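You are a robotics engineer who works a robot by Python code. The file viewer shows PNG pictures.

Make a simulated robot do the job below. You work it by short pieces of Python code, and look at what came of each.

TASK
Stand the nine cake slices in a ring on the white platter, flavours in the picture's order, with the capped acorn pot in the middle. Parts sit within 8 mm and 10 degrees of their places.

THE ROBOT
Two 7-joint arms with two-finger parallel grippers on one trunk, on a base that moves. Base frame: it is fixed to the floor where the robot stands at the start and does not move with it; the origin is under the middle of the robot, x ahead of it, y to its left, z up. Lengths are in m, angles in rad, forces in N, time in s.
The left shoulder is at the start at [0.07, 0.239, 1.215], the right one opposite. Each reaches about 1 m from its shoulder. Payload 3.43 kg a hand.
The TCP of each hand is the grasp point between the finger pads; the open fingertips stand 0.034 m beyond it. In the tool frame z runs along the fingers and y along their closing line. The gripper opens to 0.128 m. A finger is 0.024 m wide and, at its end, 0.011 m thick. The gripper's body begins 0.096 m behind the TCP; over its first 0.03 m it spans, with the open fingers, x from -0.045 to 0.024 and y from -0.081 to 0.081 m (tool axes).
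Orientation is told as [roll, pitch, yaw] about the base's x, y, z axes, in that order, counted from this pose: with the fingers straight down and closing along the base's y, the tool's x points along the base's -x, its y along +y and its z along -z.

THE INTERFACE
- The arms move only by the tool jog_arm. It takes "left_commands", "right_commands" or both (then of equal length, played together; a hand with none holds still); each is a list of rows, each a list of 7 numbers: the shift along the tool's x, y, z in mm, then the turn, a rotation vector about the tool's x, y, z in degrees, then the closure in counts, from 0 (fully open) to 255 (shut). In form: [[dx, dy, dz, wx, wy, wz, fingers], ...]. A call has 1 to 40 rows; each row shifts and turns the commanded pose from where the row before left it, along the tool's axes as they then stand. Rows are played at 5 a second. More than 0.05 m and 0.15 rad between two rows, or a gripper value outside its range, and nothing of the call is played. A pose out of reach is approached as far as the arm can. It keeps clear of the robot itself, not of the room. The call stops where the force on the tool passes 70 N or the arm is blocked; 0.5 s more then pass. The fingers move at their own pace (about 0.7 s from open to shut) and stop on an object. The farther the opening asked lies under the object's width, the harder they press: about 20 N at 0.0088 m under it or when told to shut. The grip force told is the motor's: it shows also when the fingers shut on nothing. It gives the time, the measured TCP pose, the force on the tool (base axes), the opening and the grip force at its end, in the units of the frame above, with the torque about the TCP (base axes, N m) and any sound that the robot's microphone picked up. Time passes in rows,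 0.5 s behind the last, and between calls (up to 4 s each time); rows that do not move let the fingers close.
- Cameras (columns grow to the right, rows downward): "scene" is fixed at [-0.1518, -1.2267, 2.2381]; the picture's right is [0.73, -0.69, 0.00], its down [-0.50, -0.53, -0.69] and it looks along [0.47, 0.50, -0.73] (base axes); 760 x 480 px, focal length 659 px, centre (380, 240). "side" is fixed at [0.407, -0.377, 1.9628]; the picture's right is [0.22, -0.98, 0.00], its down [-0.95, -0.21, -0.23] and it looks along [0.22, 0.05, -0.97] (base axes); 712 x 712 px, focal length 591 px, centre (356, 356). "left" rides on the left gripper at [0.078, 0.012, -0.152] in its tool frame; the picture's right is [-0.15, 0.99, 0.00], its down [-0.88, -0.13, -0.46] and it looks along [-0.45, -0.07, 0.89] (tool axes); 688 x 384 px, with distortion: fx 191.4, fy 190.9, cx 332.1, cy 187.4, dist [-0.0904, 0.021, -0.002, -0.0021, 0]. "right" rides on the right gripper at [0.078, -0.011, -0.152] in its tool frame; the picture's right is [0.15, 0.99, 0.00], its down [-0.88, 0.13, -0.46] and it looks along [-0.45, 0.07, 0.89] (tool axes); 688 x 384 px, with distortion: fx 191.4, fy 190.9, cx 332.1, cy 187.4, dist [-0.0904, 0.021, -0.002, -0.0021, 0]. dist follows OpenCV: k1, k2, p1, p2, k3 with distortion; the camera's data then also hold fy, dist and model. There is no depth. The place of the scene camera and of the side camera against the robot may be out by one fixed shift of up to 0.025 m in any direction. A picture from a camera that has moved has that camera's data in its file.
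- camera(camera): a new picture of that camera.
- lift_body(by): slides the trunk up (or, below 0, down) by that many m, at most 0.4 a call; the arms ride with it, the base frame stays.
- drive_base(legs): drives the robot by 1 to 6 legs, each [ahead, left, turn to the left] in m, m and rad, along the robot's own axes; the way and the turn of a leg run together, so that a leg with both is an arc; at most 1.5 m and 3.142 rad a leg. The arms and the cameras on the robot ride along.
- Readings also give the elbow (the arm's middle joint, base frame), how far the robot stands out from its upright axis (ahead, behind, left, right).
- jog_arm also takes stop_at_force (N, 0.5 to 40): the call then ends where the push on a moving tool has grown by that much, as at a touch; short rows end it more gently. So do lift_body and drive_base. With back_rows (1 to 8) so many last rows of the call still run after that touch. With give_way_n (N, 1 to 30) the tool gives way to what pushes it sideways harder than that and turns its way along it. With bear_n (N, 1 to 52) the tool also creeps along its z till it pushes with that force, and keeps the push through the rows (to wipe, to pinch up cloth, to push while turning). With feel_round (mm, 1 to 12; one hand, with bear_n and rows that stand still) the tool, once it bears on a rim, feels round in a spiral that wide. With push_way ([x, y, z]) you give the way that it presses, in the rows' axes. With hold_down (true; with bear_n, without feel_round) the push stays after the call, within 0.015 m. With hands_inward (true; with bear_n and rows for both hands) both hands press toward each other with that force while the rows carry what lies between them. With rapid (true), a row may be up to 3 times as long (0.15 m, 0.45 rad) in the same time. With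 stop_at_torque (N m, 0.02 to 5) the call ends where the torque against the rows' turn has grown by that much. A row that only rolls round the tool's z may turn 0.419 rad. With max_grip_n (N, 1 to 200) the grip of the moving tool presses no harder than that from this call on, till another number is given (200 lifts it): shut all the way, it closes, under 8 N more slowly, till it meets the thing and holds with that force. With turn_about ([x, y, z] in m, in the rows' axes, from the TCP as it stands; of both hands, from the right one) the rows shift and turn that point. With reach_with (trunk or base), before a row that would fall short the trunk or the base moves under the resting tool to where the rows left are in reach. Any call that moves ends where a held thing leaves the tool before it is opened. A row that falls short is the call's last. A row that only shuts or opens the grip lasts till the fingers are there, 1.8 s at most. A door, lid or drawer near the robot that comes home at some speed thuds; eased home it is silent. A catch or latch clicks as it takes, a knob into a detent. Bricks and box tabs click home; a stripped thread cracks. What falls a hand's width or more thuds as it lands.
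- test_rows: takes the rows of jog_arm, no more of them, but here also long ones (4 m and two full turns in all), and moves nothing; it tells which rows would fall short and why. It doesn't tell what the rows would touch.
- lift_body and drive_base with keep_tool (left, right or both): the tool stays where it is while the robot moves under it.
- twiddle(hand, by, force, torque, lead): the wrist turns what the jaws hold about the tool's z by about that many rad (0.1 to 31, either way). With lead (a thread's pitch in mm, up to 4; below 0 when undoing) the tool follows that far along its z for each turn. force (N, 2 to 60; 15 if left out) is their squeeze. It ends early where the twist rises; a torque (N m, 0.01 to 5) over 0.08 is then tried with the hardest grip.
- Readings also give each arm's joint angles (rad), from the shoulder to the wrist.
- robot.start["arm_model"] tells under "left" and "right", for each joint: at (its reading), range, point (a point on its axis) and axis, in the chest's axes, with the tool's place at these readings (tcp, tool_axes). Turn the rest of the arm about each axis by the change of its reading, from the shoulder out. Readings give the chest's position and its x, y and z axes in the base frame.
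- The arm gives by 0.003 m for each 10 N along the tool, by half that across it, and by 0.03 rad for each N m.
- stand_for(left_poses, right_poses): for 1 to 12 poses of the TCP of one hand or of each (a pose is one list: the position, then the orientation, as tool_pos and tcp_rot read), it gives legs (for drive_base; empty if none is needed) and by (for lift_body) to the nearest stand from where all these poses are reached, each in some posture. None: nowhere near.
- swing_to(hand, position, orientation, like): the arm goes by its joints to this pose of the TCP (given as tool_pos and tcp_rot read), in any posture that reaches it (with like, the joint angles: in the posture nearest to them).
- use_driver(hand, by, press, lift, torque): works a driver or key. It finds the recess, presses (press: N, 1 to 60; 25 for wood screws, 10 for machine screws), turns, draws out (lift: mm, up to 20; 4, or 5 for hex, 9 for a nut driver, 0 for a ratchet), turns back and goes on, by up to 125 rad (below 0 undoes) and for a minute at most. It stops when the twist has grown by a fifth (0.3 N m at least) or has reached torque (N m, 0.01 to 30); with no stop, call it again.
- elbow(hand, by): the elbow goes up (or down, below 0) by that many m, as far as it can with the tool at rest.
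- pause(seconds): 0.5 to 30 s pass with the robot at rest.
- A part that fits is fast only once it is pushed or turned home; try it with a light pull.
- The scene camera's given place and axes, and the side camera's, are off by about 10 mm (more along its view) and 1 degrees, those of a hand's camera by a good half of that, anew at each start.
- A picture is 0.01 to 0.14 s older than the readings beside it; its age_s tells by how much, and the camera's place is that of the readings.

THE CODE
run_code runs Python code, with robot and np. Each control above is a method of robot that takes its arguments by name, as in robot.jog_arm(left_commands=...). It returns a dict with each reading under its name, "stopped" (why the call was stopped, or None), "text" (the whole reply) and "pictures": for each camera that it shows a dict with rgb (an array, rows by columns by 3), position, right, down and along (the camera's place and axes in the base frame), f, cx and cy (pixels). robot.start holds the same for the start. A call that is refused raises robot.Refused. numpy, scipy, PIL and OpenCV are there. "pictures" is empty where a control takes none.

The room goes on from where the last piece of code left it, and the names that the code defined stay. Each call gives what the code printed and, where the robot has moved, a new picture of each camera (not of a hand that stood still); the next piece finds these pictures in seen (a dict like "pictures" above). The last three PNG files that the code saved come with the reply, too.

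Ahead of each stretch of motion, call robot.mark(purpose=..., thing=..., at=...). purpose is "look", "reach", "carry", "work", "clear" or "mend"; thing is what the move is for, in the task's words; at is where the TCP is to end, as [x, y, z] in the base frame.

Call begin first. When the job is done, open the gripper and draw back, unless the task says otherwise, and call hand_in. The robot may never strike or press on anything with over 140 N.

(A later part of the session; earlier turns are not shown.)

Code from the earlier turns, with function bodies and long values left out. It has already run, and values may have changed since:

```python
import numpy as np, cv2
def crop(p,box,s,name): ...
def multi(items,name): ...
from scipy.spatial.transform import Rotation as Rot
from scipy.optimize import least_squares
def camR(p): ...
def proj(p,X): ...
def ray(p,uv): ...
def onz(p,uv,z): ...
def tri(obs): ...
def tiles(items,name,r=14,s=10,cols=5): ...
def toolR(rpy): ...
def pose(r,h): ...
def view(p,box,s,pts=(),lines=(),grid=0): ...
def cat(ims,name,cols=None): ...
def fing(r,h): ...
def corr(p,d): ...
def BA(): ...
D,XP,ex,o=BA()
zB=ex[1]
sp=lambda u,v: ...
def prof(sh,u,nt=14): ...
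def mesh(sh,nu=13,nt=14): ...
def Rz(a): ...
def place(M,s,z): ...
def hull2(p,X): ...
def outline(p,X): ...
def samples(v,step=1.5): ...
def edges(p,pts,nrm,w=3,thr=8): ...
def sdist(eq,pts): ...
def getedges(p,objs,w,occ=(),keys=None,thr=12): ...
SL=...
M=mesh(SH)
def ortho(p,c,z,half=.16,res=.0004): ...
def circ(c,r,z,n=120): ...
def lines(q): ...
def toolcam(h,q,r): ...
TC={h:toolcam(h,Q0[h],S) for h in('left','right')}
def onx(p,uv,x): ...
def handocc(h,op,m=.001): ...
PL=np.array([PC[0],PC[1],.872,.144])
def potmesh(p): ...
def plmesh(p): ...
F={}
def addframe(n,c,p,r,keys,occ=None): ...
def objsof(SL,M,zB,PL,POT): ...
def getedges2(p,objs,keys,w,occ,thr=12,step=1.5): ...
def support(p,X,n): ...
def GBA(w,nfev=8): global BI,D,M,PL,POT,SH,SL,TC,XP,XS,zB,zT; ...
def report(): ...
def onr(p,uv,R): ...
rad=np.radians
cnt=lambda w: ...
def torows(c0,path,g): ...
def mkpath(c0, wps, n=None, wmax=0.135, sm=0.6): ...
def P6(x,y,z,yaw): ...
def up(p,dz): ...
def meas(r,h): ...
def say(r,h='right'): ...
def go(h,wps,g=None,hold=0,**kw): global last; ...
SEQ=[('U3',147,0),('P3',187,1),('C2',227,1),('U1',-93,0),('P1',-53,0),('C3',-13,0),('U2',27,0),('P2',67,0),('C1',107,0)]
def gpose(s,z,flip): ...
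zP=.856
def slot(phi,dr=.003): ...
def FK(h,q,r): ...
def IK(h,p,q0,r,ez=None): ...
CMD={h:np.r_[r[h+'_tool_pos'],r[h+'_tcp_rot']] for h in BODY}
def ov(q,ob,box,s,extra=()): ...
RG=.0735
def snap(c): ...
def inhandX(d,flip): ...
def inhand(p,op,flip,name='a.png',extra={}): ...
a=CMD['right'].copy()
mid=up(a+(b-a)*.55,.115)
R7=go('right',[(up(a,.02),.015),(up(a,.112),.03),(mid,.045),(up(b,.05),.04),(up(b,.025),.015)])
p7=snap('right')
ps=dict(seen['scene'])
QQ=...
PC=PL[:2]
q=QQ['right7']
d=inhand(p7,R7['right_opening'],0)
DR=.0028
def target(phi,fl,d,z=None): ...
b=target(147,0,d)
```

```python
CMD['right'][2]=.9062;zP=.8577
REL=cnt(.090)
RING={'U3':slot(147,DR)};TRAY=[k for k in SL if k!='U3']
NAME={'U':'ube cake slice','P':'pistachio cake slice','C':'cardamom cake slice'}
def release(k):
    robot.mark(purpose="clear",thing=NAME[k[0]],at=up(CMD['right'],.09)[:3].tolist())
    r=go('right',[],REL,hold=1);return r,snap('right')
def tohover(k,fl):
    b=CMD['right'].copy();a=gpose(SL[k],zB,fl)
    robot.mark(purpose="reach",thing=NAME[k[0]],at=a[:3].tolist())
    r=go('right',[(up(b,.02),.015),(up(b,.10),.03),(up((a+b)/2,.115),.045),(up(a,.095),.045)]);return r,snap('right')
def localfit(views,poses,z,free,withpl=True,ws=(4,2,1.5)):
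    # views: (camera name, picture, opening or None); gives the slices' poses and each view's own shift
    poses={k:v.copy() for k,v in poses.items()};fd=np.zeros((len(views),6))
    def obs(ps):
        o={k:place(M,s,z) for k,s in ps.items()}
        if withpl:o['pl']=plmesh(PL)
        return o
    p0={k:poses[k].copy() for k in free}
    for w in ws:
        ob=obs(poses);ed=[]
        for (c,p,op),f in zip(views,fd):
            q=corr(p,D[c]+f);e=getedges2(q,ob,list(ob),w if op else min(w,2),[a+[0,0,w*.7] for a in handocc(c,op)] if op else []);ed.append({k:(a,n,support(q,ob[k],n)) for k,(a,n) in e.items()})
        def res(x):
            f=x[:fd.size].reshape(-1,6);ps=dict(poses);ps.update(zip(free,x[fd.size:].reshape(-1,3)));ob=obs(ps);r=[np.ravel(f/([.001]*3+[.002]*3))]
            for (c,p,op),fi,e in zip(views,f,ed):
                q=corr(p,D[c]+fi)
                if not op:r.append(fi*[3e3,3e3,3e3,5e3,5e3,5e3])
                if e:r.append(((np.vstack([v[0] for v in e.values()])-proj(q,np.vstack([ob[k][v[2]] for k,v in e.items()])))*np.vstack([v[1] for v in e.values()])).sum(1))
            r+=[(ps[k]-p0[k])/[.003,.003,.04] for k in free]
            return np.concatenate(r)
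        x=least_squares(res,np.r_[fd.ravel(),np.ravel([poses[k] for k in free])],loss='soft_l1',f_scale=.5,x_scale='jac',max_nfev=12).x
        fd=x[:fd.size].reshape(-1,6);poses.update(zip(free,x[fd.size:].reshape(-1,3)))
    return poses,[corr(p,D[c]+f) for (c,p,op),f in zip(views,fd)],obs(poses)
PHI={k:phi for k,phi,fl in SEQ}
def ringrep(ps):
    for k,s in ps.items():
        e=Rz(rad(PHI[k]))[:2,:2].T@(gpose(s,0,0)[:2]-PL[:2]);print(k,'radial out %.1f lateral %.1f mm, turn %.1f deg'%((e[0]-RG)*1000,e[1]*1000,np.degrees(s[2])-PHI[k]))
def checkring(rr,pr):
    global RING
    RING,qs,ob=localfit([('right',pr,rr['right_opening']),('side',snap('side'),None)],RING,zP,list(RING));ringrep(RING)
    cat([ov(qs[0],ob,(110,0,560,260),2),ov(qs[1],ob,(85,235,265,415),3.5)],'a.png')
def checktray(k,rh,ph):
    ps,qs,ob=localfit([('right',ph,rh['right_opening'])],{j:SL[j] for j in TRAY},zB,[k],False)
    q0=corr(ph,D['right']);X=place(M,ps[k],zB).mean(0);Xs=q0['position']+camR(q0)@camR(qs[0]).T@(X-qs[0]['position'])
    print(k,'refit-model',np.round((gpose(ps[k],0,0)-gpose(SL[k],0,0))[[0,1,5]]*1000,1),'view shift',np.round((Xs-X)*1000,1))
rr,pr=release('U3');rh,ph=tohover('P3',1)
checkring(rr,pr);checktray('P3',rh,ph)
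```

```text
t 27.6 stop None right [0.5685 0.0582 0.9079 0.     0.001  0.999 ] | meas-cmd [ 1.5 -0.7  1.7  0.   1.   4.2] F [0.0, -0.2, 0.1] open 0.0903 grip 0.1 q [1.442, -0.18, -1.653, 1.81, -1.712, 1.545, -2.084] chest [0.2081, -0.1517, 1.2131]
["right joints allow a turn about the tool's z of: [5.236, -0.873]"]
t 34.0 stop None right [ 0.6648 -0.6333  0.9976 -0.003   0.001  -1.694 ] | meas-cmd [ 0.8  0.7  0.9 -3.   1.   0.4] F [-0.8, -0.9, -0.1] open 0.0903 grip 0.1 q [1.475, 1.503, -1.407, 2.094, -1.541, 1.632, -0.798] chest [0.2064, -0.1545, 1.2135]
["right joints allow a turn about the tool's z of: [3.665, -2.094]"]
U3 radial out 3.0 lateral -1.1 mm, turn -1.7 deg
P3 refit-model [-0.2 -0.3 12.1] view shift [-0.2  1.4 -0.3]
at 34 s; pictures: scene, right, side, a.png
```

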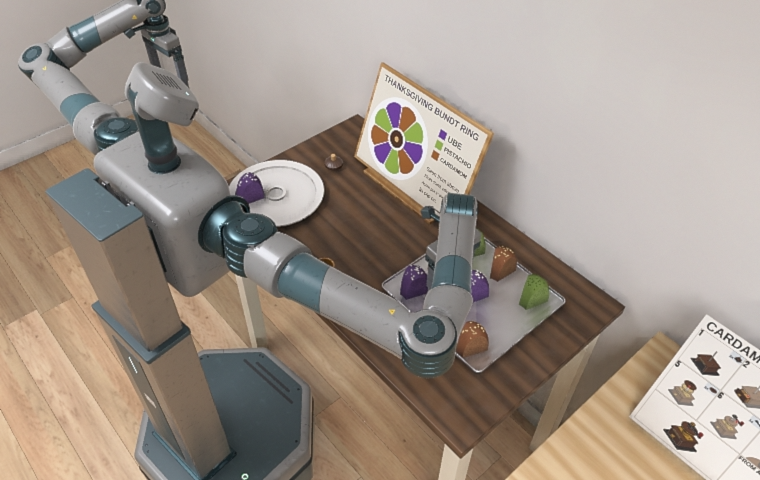

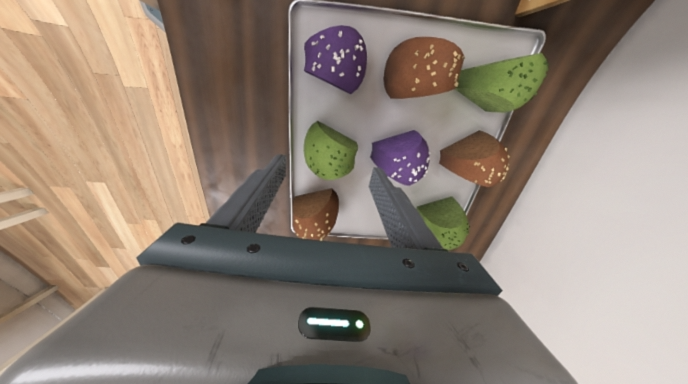

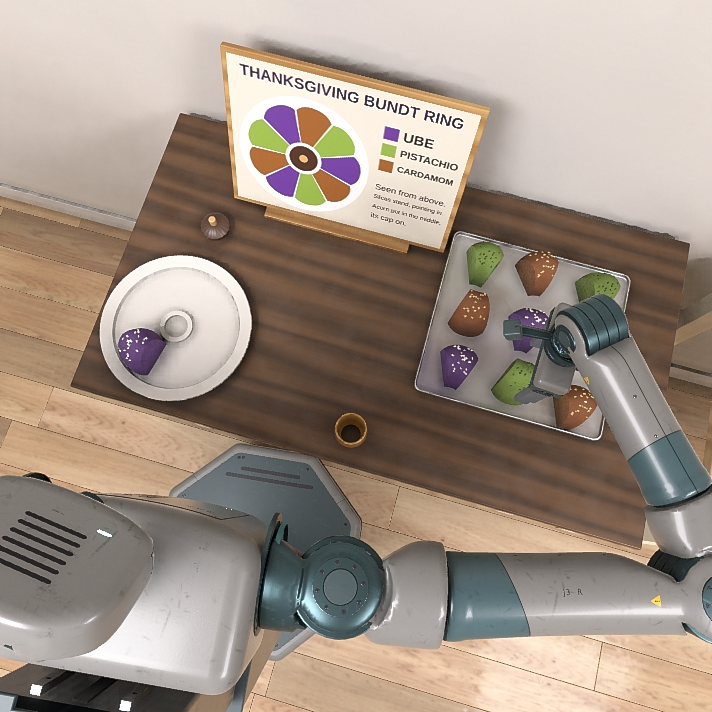

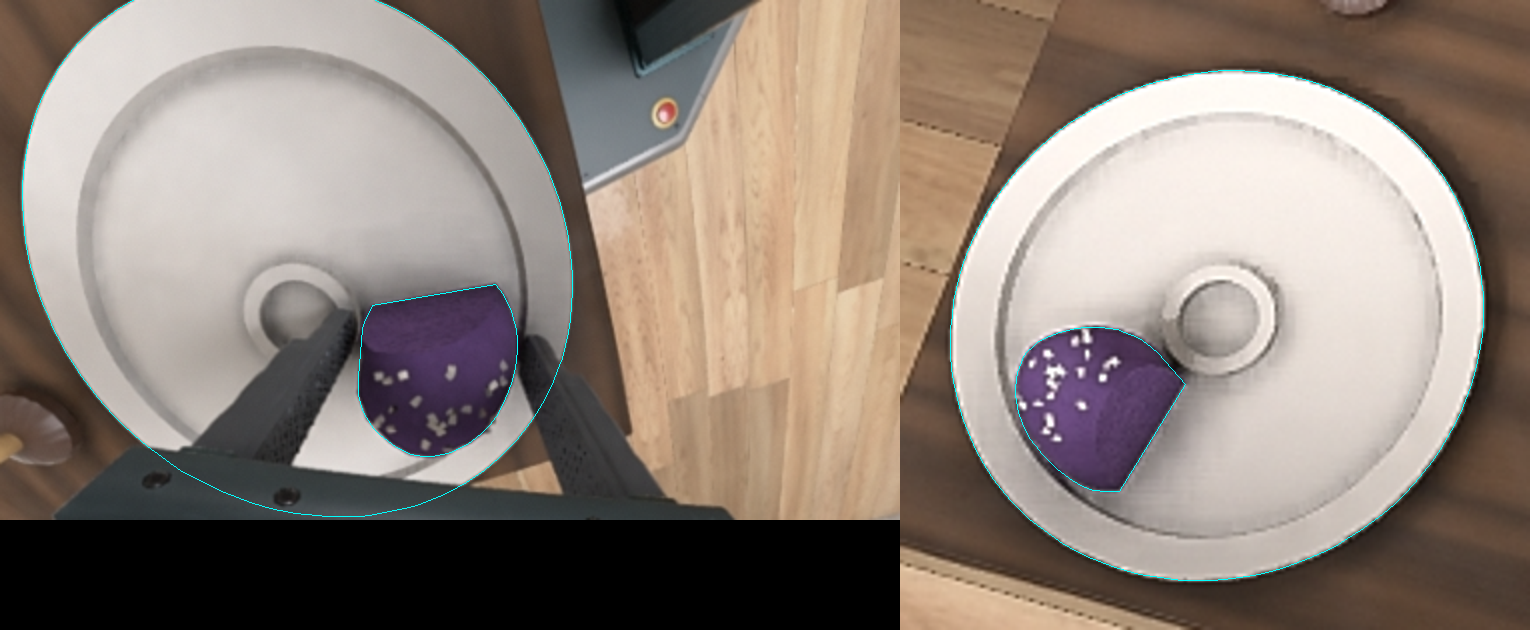

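```python
PHI={k:phi-1.0 for k,phi,fl in SEQ};FL={k:fl for k,phi,fl in SEQ}
addframe('right8','right',ph,rh,TRAY);F['right8']['gone']=['U3']
def pick(k):
    fl=FL[k];a=gpose(SL[k],zB,fl);e=meas(last,'right')-CMD['right'];CMD['right'][:3]+=.6*e[:3]
    r=go('right',[(up(a,.075),.015),(up(a,.02),.022),(a,.012)])
    assert r['stopped'] is None and np.linalg.norm(r['right_wrist_force'])<4
    r=go('right',[],255,hold=1,max_grip_n=10);assert .076<r['right_opening']<.083
    TRAY.remove(k);return r
def carry(k,off=(.003,.006),h=.025,hh=.10):
    fl=FL[k];a=CMD['right'].copy();b=gpose(slot(PHI[k],DR),zP,fl)
    robot.mark(purpose="carry",thing=NAME[k[0]],at=b[:3].tolist())
    b[:2]+=Rz(rad(PHI[k]))[:2,:2]@off
    w=[(up(a,.02),.015),(up(a,.112),.03),(up(a+(b-a)*.9,.112),.045),(up(b,hh),.025)]
    if h<hh:w+=[(up(b,hh-.012),.01),(up(b,h),.02)]
    r=go('right',w);p=snap('right');d=inhand(p,r['right_opening'],fl,'b.png');return r,p,d
def predict(k,r,p,d):
    # where the held slice would stand if lowered straight down, by this picture
    ps,qs,ob=localfit2(p,r,d,FL[k]);q=qs
    Rt=camR(q)@camR(TC['right']).T;t=q['position']-Rt@TC['right']['position']
    print('TCP by picture - cmd',np.round((t-CMD['right'][:3])*1000,1),'rot',np.round(np.degrees(Rot.from_matrix(Rt@toolR(CMD['right'][3:]).T).as_rotvec()),2))
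    ov(q,ob,(60,0,620,280),2.5).save('a.png');return t-CMD['right'][:3]
def localfit2(p,r,d,fl):
    global handocc
    h0=handocc;eq=hull2(TC['right'],inhandX(d,fl))[1]
    handocc=lambda c,op,m=.001:h0(c,op,m)+[eq-[0,0,2]]
    try:ps,qs,ob=localfit([('right',p,r['right_opening'])],RING,zP,[])
    finally:handocc=h0
    return ps,qs[0],ob
pick('P3');r,p,d=carry('P3');e=predict('P3',r,p,d)
```

```text
t 36.0 stop None right [ 0.6644 -0.6348  0.903  -0.003   0.001  -1.694 ] | meas-cmd [ 0.4 -0.8  1.3 -3.   1.   0.4] F [0.4, -0.1, 0.5] open 0.0903 grip 0.1 q [1.3, 1.489, -1.501, 2.073, -1.684, 1.405, -0.798] chest [0.2064, -0.1546, 1.2135]
["right joints allow a turn about the tool's z of: [3.665, -2.094]"]
t 36.9 stop None right [ 0.6646 -0.6345  0.9029 -0.003  -0.002  -1.692 ] | meas-cmd [ 0.6 -0.5  1.2 -3.  -2.   2.4] F [-1.3, 0.1, 0.2] open 0.0791 grip 9.6 q [1.299, 1.487, -1.499, 2.075, -1.691, 1.407, -0.792] chest [0.2063, -0.1545, 1.2136]
["right joints allow a turn about the tool's z of: [3.665, -2.094]"]
t 43.4 stop None right [ 0.5533  0.0046  0.9316 -0.004  -0.001  -1.47  ] | meas-cmd [ 0.4  0.4 -0.1 -4.  -1.  -3.9] F [0.2, -0.2, -0.2] open 0.0791 grip 9.3 q [1.501, -0.079, -1.644, 2.005, -1.663, 1.534, 0.475] chest [0.2086, -0.1525, 1.2145]
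["right joints allow a turn about the tool's z of: [2.618, -3.491]"]
in hand mm [ 0.5  1.4 -1.4] deg [-0.2 -0.5  4.8]
TCP by picture - cmd [-0.6  2.  -0.8] rot [ 0.1   0.35 -0.16]
at 43 s; pictures: scene, right, side, b.png, a.png
```

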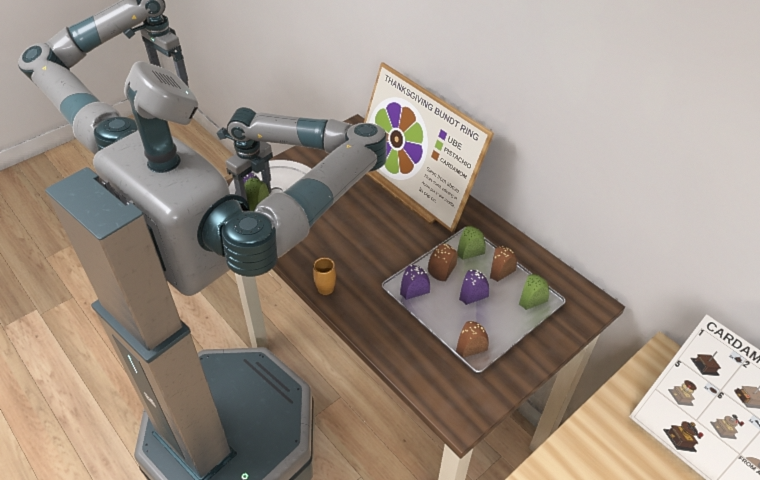

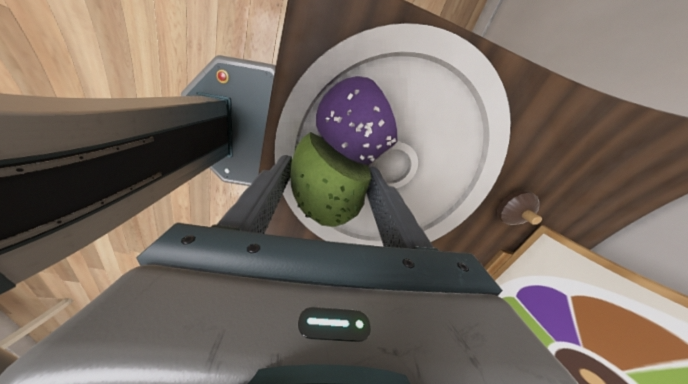

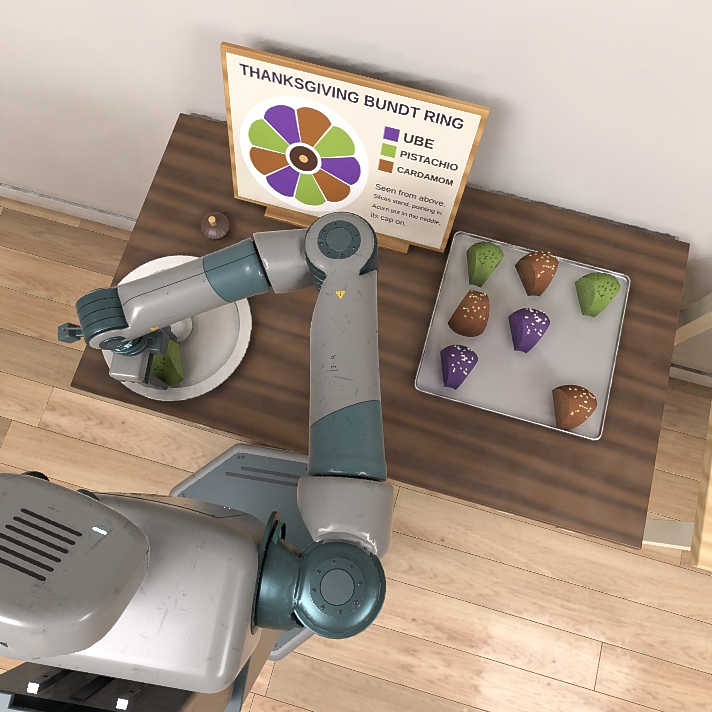

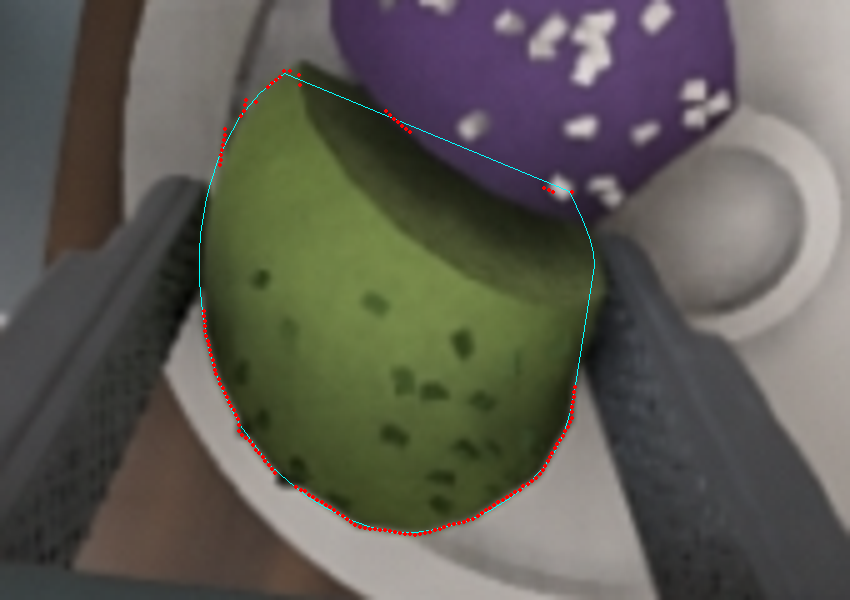

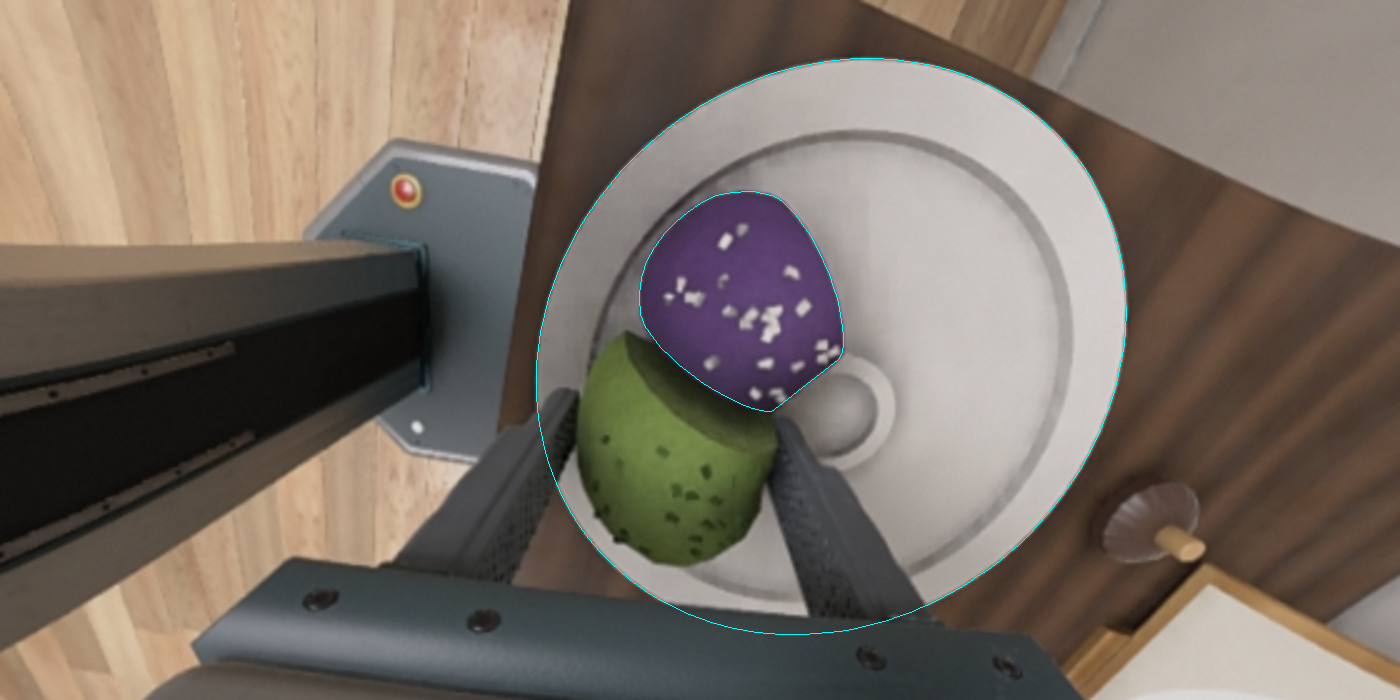

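```python
def ringtool(r):
    t,R=pose(r,'right');return {k:(place(M,s,zP)-t)@R for k,s in RING.items()}
d=inhand(p,r['right_opening'],1,'b.png',ringtool(r))
```

```text
in hand mm [ 0.5  1.4 -1.4] deg [-0.2 -0.5  4.8]
at 43 s; pictures: b.png
```

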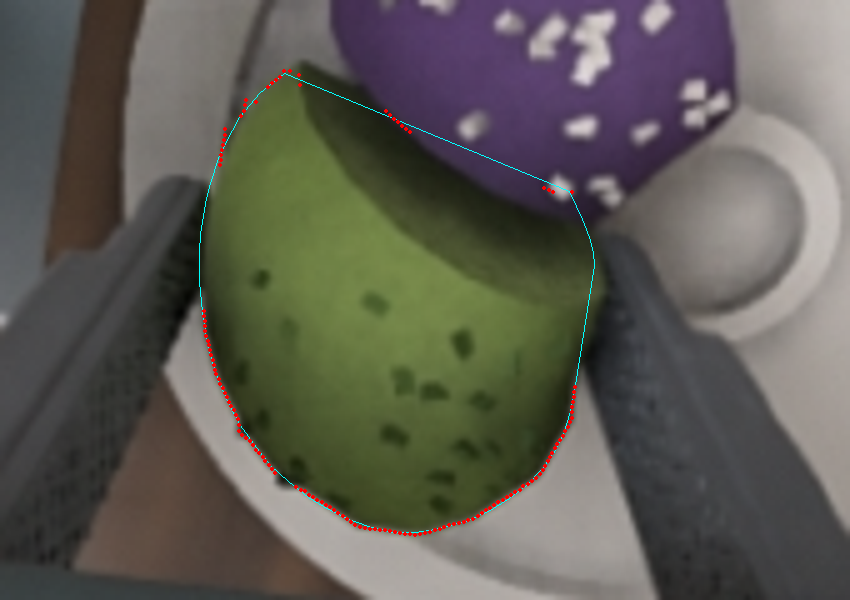

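```python
def getedges2(p,objs,keys,w,occ,thr=12,step=1.5):
    ob={k:X for k,X in objs.items() if (((X-p['position'])@camR(p))[:,2]>.01).all()}
    H={k:hull2(p,X) for k,X in ob.items()};dist={k:np.linalg.norm((X.mean(0)-p['position'])[:2]) for k,X in ob.items()};dist['pl']=9;out={}
    for k in keys:
        if k not in H:continue
        if np.ptp(H[k][0],axis=0).max()>1500:continue
        pts,n=samples(H[k][0],step);e,ok=edges(p,pts,n,w,thr)
        for j in H:
            if j!=k and dist[j]<dist[k]: ok&=sdist(H[j][1],pts)>w
        for eq in occ: ok&=sdist(eq,pts)>w+1
        if ok.sum()>4:out[k]=(e[ok],n[ok])
    return out
d=inhand(p,r['right_opening'],1,'b.png',ringtool(r))
```

```text
in hand mm [ 0.3  0.8 -1.1] deg [-0.9  0.3  6.4]
at 43 s; pictures: b.png
```

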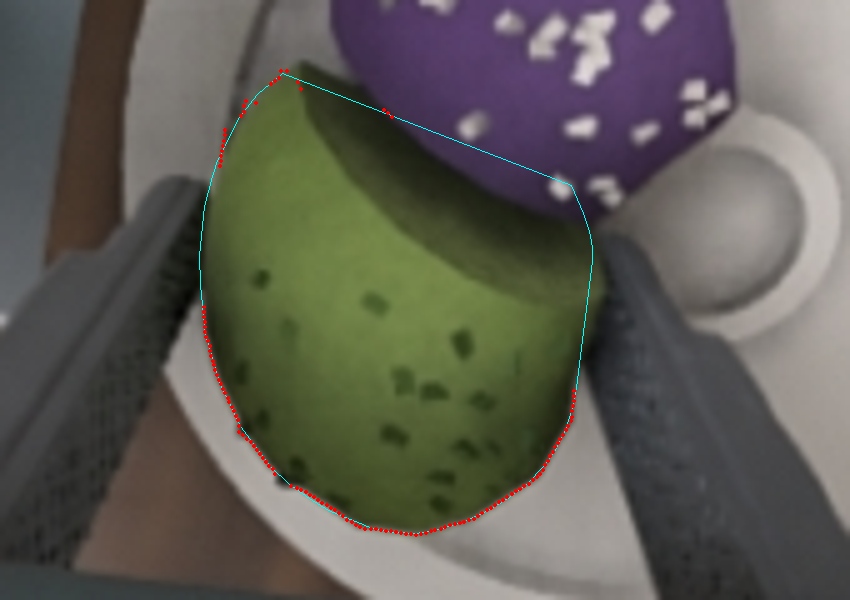

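```python
def inhand(p,op,flip,name='a.png',extra={},d0=None,ws=(2.5,1.5,1.2)):
    q=dict(TC['right']);q['rgb']=p['rgb'];d0=np.zeros(6) if d0 is None else d0;d=d0.copy()
    for w in ws:
        e,n=getedges2(q,{'s':inhandX(d,flip),**extra},['s'],w,[a+[0,0,w] for a in handocc('right',op,0)],step=1,thr=8)['s']
        f=lambda d:np.r_[(e*n).sum(1)-(proj(q,inhandX(d,flip))@n.T).max(0),(d-d0)/[.001,.002,.001,.02,.02,.015]]
        d=least_squares(f,d,loss='soft_l1',f_scale=.6,x_scale=[.001]*3+[.02]*3).x
    view(q,(250,120,420,240),5,e,[outline(q,inhandX(d,flip))]).save(name)
    print('in hand mm',np.round(d[:3]*1000,1),'deg',np.round(np.degrees(d[3:]),1));return d
q=dict(TC['right']);q['rgb']=(255*(p['rgb']/255.)**.6).astype('uint8')
view(q,(250,120,420,240),6,[],[outline(q,inhandX(np.zeros(6),1))]).save('a.png')
d=inhand(p,r['right_opening'],1,'b.png',ringtool(r))
```

```text
in hand mm [ 0.   0.5 -0.5] deg [ 0.1 -0.   1.2]
at 43 s; pictures: a.png, b.png
```

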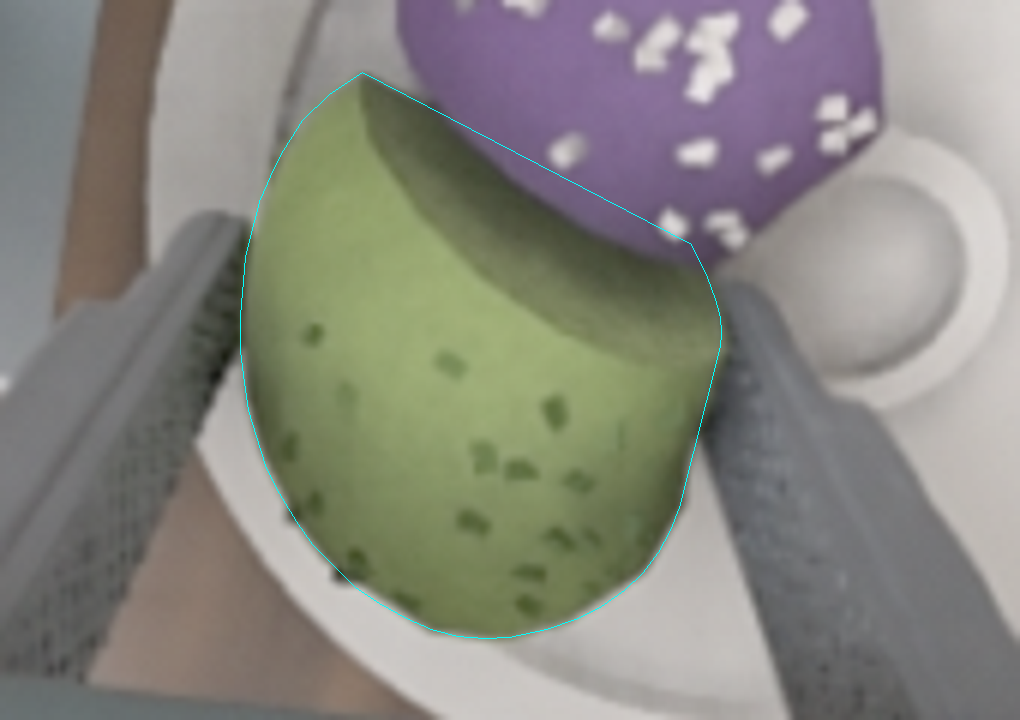

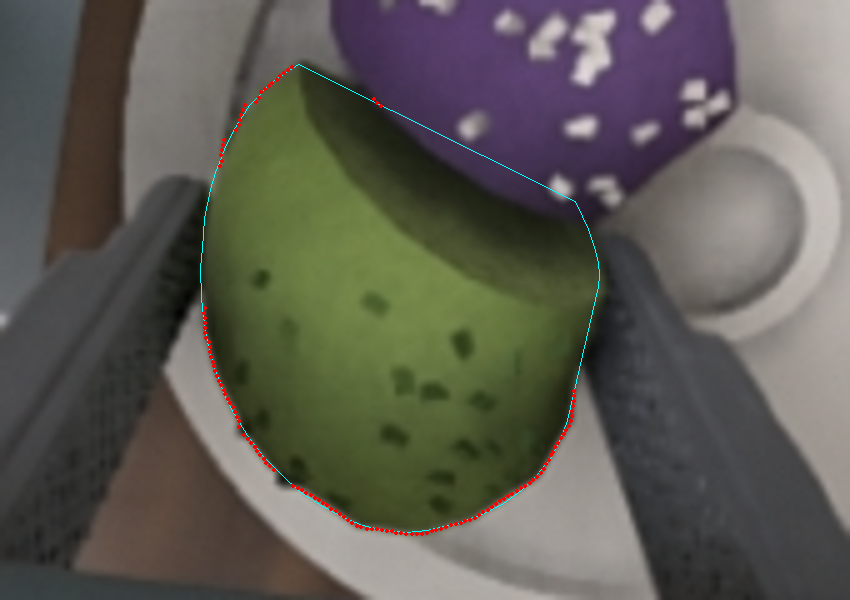

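```python
def setdown(k,d,e):
    em=(meas(last,'right')-CMD['right'])[:3];CMD['right'][:2]+=(.65*e+.35*em)[:2]
    b=target(PHI[k],FL[k],d)
    r=go('right',[(up(b,.009),.005),(up(b,.003),.003),(up(b,-.002),.0015)],hold=1,stop_at_force=4)
    z=r['right_tool_pos'][2]
    if r['stopped']:CMD['right'][2]=z
    print('height over nominal mm',round((z-b[2])*1000,1));assert abs(z-b[2])<.003
    RING[k]=slot(PHI[k],DR)
def finish(k,d,e,nxt):
    setdown(k,d,e);rr,pr=release(k);rh,ph=tohover(nxt,FL[nxt]);checkring(rr,pr);checktray(nxt,rh,ph);return rh,ph
rh,ph=finish('P3',d,e,'C2')
```

```text
t 46.1 stop stopped in row 11 (right hand): the force on the tool changed by as much as was asked; the commanded pose now lies on the row's line, as far along as the tool got right [ 0.5553  0.0104  0.9082 -0.006  -0.001  -1.47  ] | meas-cmd [ 0.1 -0.6  3.5 -6.  -1.  -3.9] F [-0.1, -0.4, -0.3] open 0.0791 grip 8.8 q [1.468, -0.087, -1.681, 1.974, -1.705, 1.515, 0.459] chest [0.2085, -0.1526, 1.2145]
["right joints allow a turn about the tool's z of: [2.618, -3.316]", "stopped in row 11 (right hand): the force on the tool changed by as much as was asked; the commanded pose now lies on the row's line, as far along as the tool got"]
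height over nominal mm 1.5
t 46.6 stop None right [ 0.555   0.0101  0.9083 -0.006  -0.002  -1.47  ] | meas-cmd [-0.2 -0.9  0.1 -6.  -2.  -3.9] F [-0.4, 0.7, -0.8] open 0.0901 grip 0.1 q [1.468, -0.087, -1.681, 1.976, -1.703, 1.515, 0.459] chest [0.2085, -0.1526, 1.2145]
["right joints allow a turn about the tool's z of: [2.618, -3.316]"]
t 50.9 stop None right [ 0.7793 -0.5317  0.996  -0.002   0.002  -1.631 ] | meas-cmd [ 1.3 -3.2 -0.7 -2.   2.   3. ] F [-0.5, 0.6, 0.2] open 0.0901 grip 0.0 q [1.522, 1.134, -1.456, 1.881, -1.566, 1.642, -0.702] chest [0.2074, -0.1558, 1.2154]
["right joints allow a turn about the tool's z of: [3.665, -2.269]"]
U3 radial out 2.8 lateral 0.1 mm, turn -0.0 deg
P3 radial out 2.8 lateral -0.6 mm, turn -0.1 deg
C2 refit-model [-0.1  0.2  2.9] view shift [-1.3  0.4 -0.3]
at 51 s; pictures: scene, right, side, a.png
```

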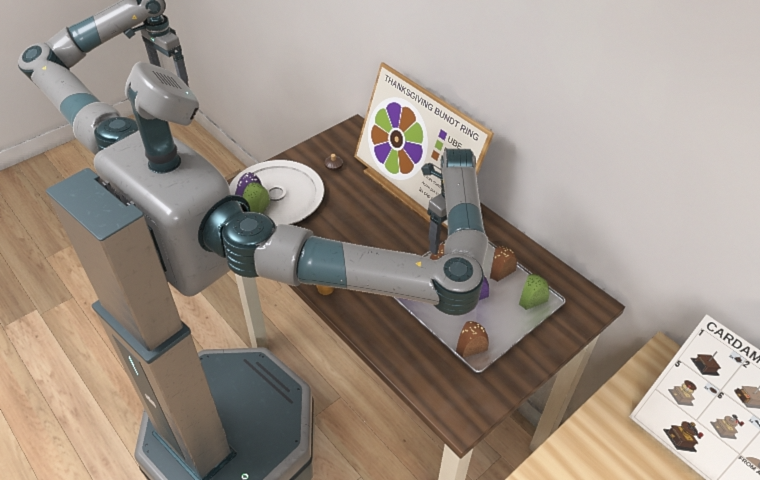

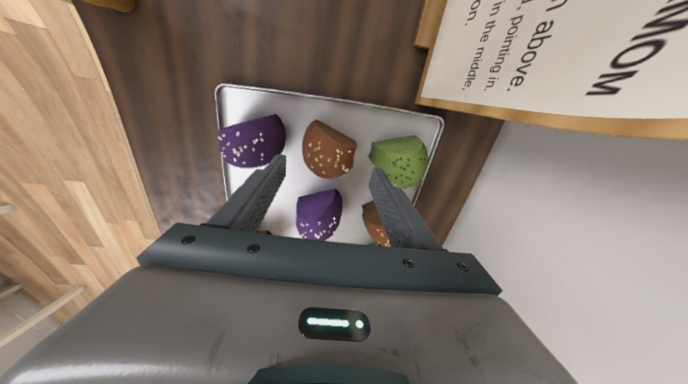

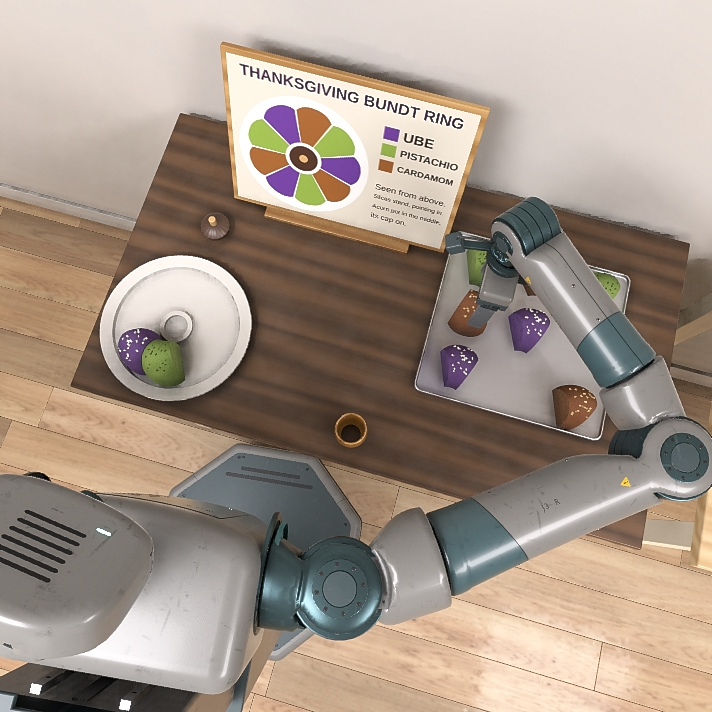

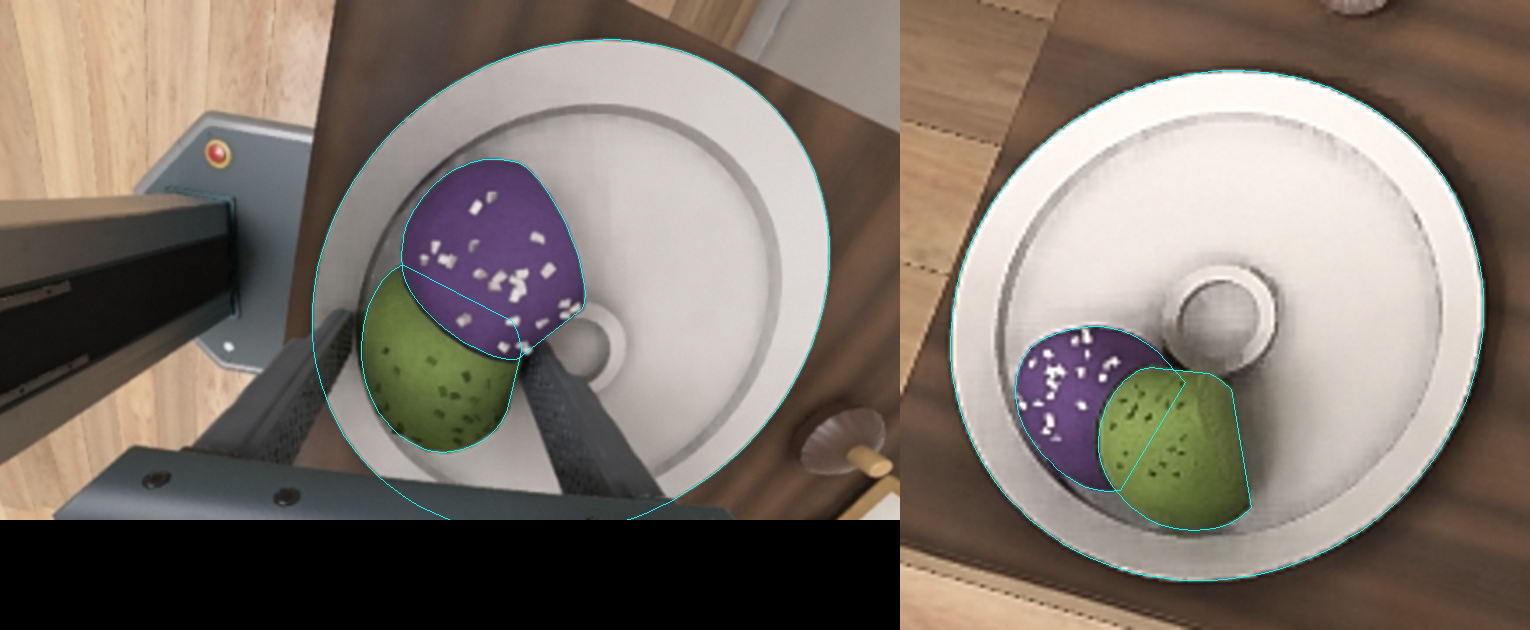

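```python
def pick(k,ph):
    fl=FL[k];a=gpose(SL[k],zB,fl);e=(meas(last,'right')-CMD['right'])[:3]
    q=corr(ph,D['right']);Rt=camR(q)@camR(TC['right']).T;e2=q['position']-Rt@TC['right']['position']-CMD['right'][:3]
    CMD['right'][:3]+=.6*e+.3*e2
    r=go('right',[(up(a,.075),.015),(up(a,.02),.022),(a,.012)])
    assert r['stopped'] is None and np.linalg.norm(r['right_wrist_force'])<4
    r=go('right',[],255,hold=1,max_grip_n=10);assert .076<r['right_opening']<.083
    TRAY.remove(k);t,R=pose(r,'right')
    d=inhand(snap('right'),r['right_opening'],fl,'b.png',{j:(place(M,SL[j],zB)-t)@R for j in TRAY});assert abs(d[:3]).max()<.004 and abs(d[3:]).max()<.07
    return d
def carry(k,d0,off=(.003,.006),h=.025,hh=.10):
    fl=FL[k];a=CMD['right'].copy();b=target(PHI[k],fl,d0)
    robot.mark(purpose="carry",thing=NAME[k[0]],at=b[:3].tolist())
    b[:2]+=Rz(rad(PHI[k]))[:2,:2]@off
    w=[(up(a,.02),.015),(up(a,.112),.03),(up(a+(b-a)*.9,.112),.045),(up(b,hh),.025)]
    if h<hh:w+=[(up(b,hh-.012),.01),(up(b,h),.02)]
    r=go('right',w);assert r['stopped'] is None
    p=snap('right');d=inhand(p,r['right_opening'],fl,'b.png',ringtool(r),d0,(1.5,1.2));return r,p,d
d0=pick('C2',ph);r,p,d=carry('C2',d0);e=predict('C2',r,p,d)
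```

```text
t 53.0 stop None right [ 0.7773 -0.5293  0.9024 -0.002   0.001  -1.631 ] | meas-cmd [-0.7 -0.8  0.7 -2.   1.   3. ] F [0.1, 0.6, 0.1] open 0.0901 grip 0.1 q [1.41, 1.126, -1.564, 1.873, -1.677, 1.457, -0.695] chest [0.2073, -0.1553, 1.2143]
["right joints allow a turn about the tool's z of: [3.665, -2.269]"]
t 53.9 stop None right [ 0.7771 -0.5292  0.9028 -0.004   0.001  -1.631 ] | meas-cmd [-0.9 -0.7  1.1 -4.   1.   3. ] F [0.2, 1.0, -0.1] open 0.079 grip 10.0 q [1.41, 1.126, -1.564, 1.874, -1.677, 1.459, -0.695] chest [0.2073, -0.1553, 1.2143]
["right joints allow a turn about the tool's z of: [3.665, -2.269]"]
in hand mm [-0.5  0.5 -0.1] deg [-0.1  0.4 -0.2]
t 59.1 stop None right [ 0.579  -0.0419  0.9328 -0.004  -0.001  -0.768 ] | meas-cmd [-0.7  0.8  1.1 -4.  -1.  -0.1] F [-0.2, -0.1, -1.0] open 0.079 grip 10.0 q [1.482, 0.049, -1.621, 2.075, -1.676, 1.567, -0.283] chest [0.2085, -0.1534, 1.2144]
["right joints allow a turn about the tool's z of: [3.316, -2.618]"]
in hand mm [-0.4  0.5 -0.1] deg [-0.   0.4 -0.2]
TCP by picture - cmd [-2.1  0.8 -0.2] rot [-0.24  0.23 -0.05]
at 59 s; pictures: scene, right, side, b.png, a.png
```

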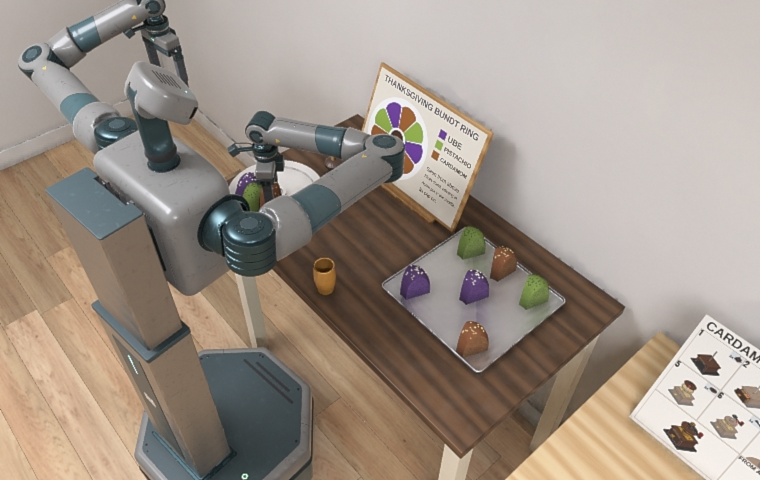

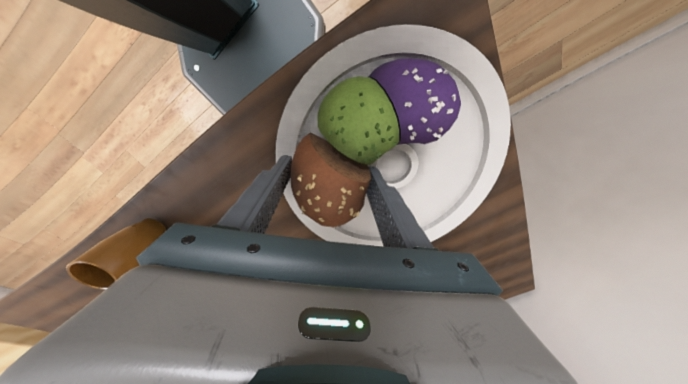

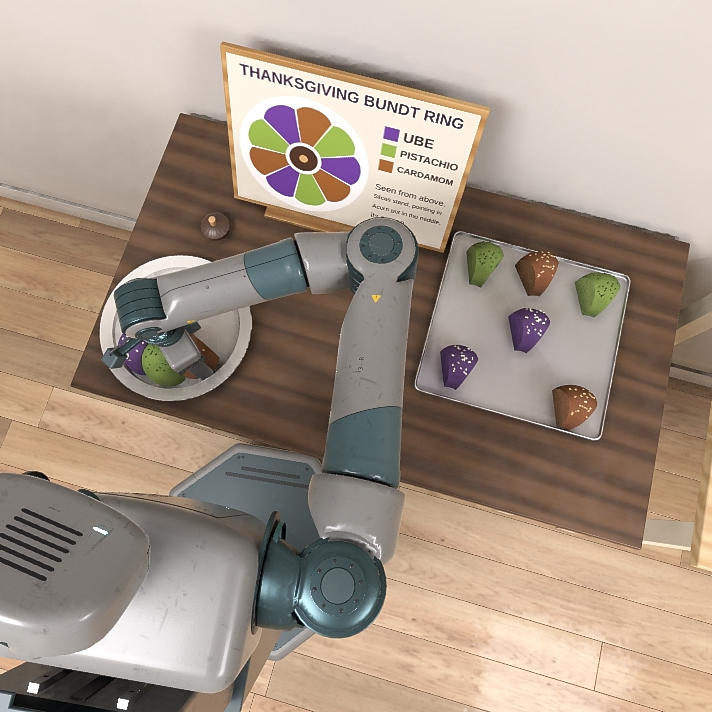

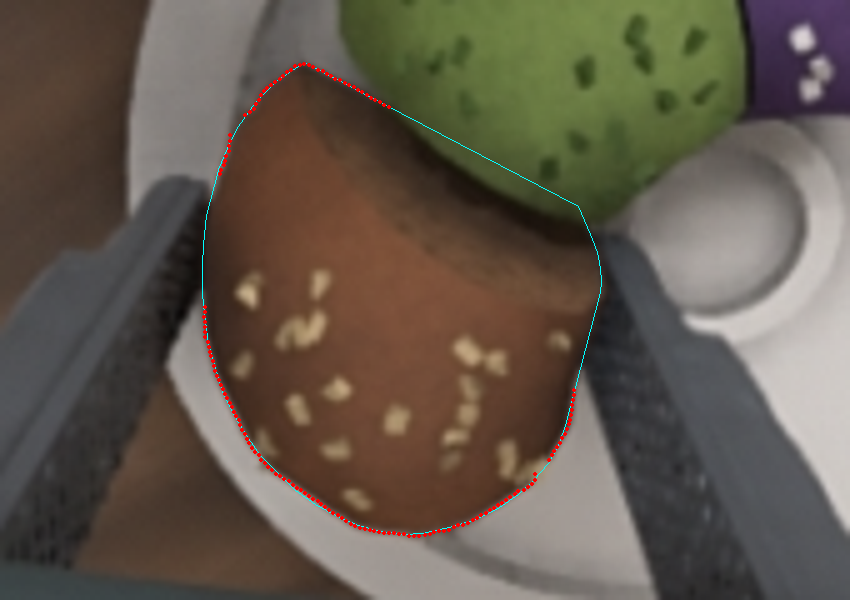

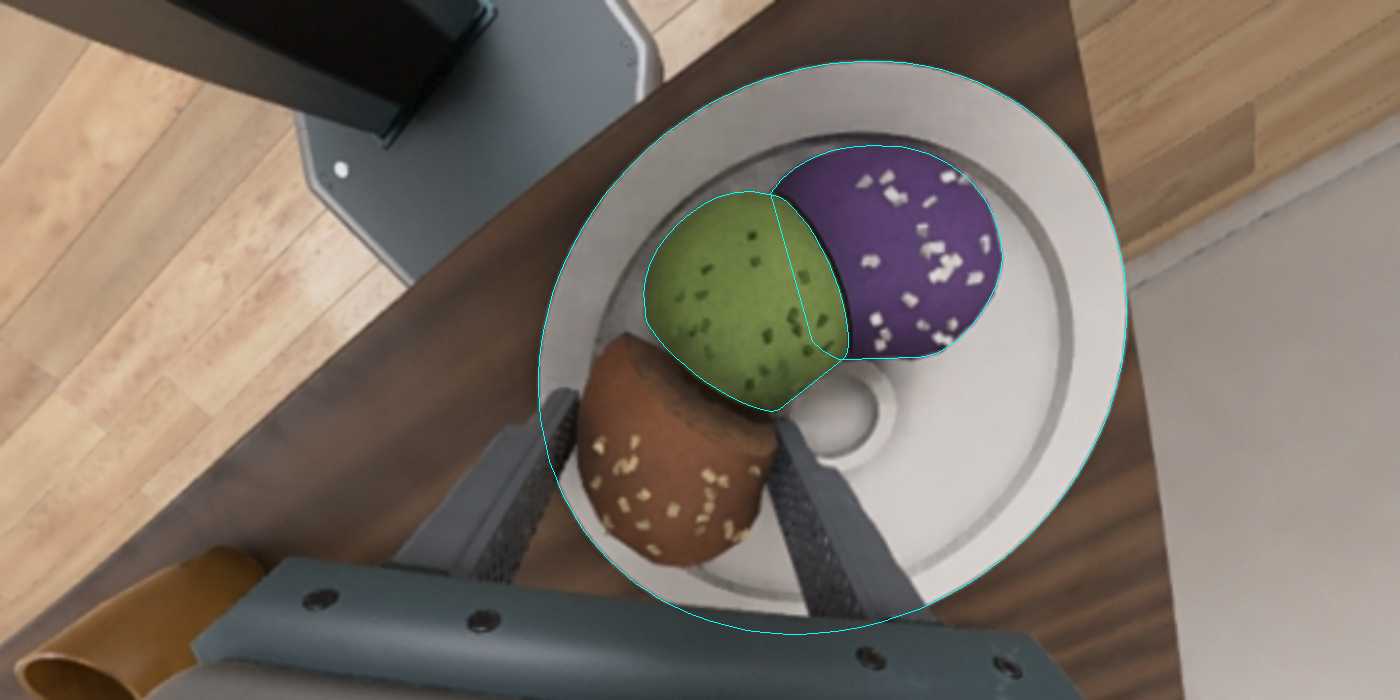

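```python
rh,ph=finish('C2',d,e,'U1')
```

```text
t 61.7 stop stopped in row 10 (right hand): the force on the tool changed by as much as was asked; the commanded pose now lies on the row's line, as far along as the tool got right [ 0.5786 -0.0359  0.9083 -0.003   0.     -0.769 ] | meas-cmd [ 1.1  0.4  3.6 -3.   0.  -1.1] F [-0.3, 0.5, -0.9] open 0.079 grip 9.9 q [1.447, 0.035, -1.658, 2.051, -1.724, 1.548, -0.29] chest [0.2084, -0.1533, 1.2143]
["right joints allow a turn about the tool's z of: [3.316, -2.618]", "stopped in row 10 (right hand): the force on the tool changed by as much as was asked; the commanded pose now lies on the row's line, as far along as the tool got"]
height over nominal mm 1.6
t 62.4 stop None right [ 0.5784 -0.036   0.9085 -0.004   0.     -0.769 ] | meas-cmd [ 0.9  0.3  0.2 -4.   0.  -1.1] F [0.2, 0.7, 1.0] open 0.09 grip 0.1 q [1.447, 0.035, -1.658, 2.051, -1.723, 1.55, -0.29] chest [0.2083, -0.1533, 1.2143]
["right joints allow a turn about the tool's z of: [3.316, -2.618]"]
t 67.0 stop None right [ 0.6698 -0.5225  0.997  -0.002   0.001  -1.609 ] | meas-cmd [ 0.2 -0.9  0.3 -2.   1.   1.4] F [0.1, -0.2, 0.2] open 0.09 grip 0.0 q [1.522, 1.304, -1.456, 2.234, -1.539, 1.63, -0.545] chest [0.2074, -0.1561, 1.215]
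["right joints allow a turn about the tool's z of: [3.491, -2.443]"]
U3 radial out 3.0 lateral 0.0 mm, turn -1.2 deg
P3 radial out 2.8 lateral -0.9 mm, turn -0.7 deg
C2 radial out 2.7 lateral -1.1 mm, turn 0.1 deg
U1 refit-model [-0.1 -0.2 -7.3] view shift [ 0.3  0.5 -0.3]
at 67 s; pictures: scene, right, side, a.png
```

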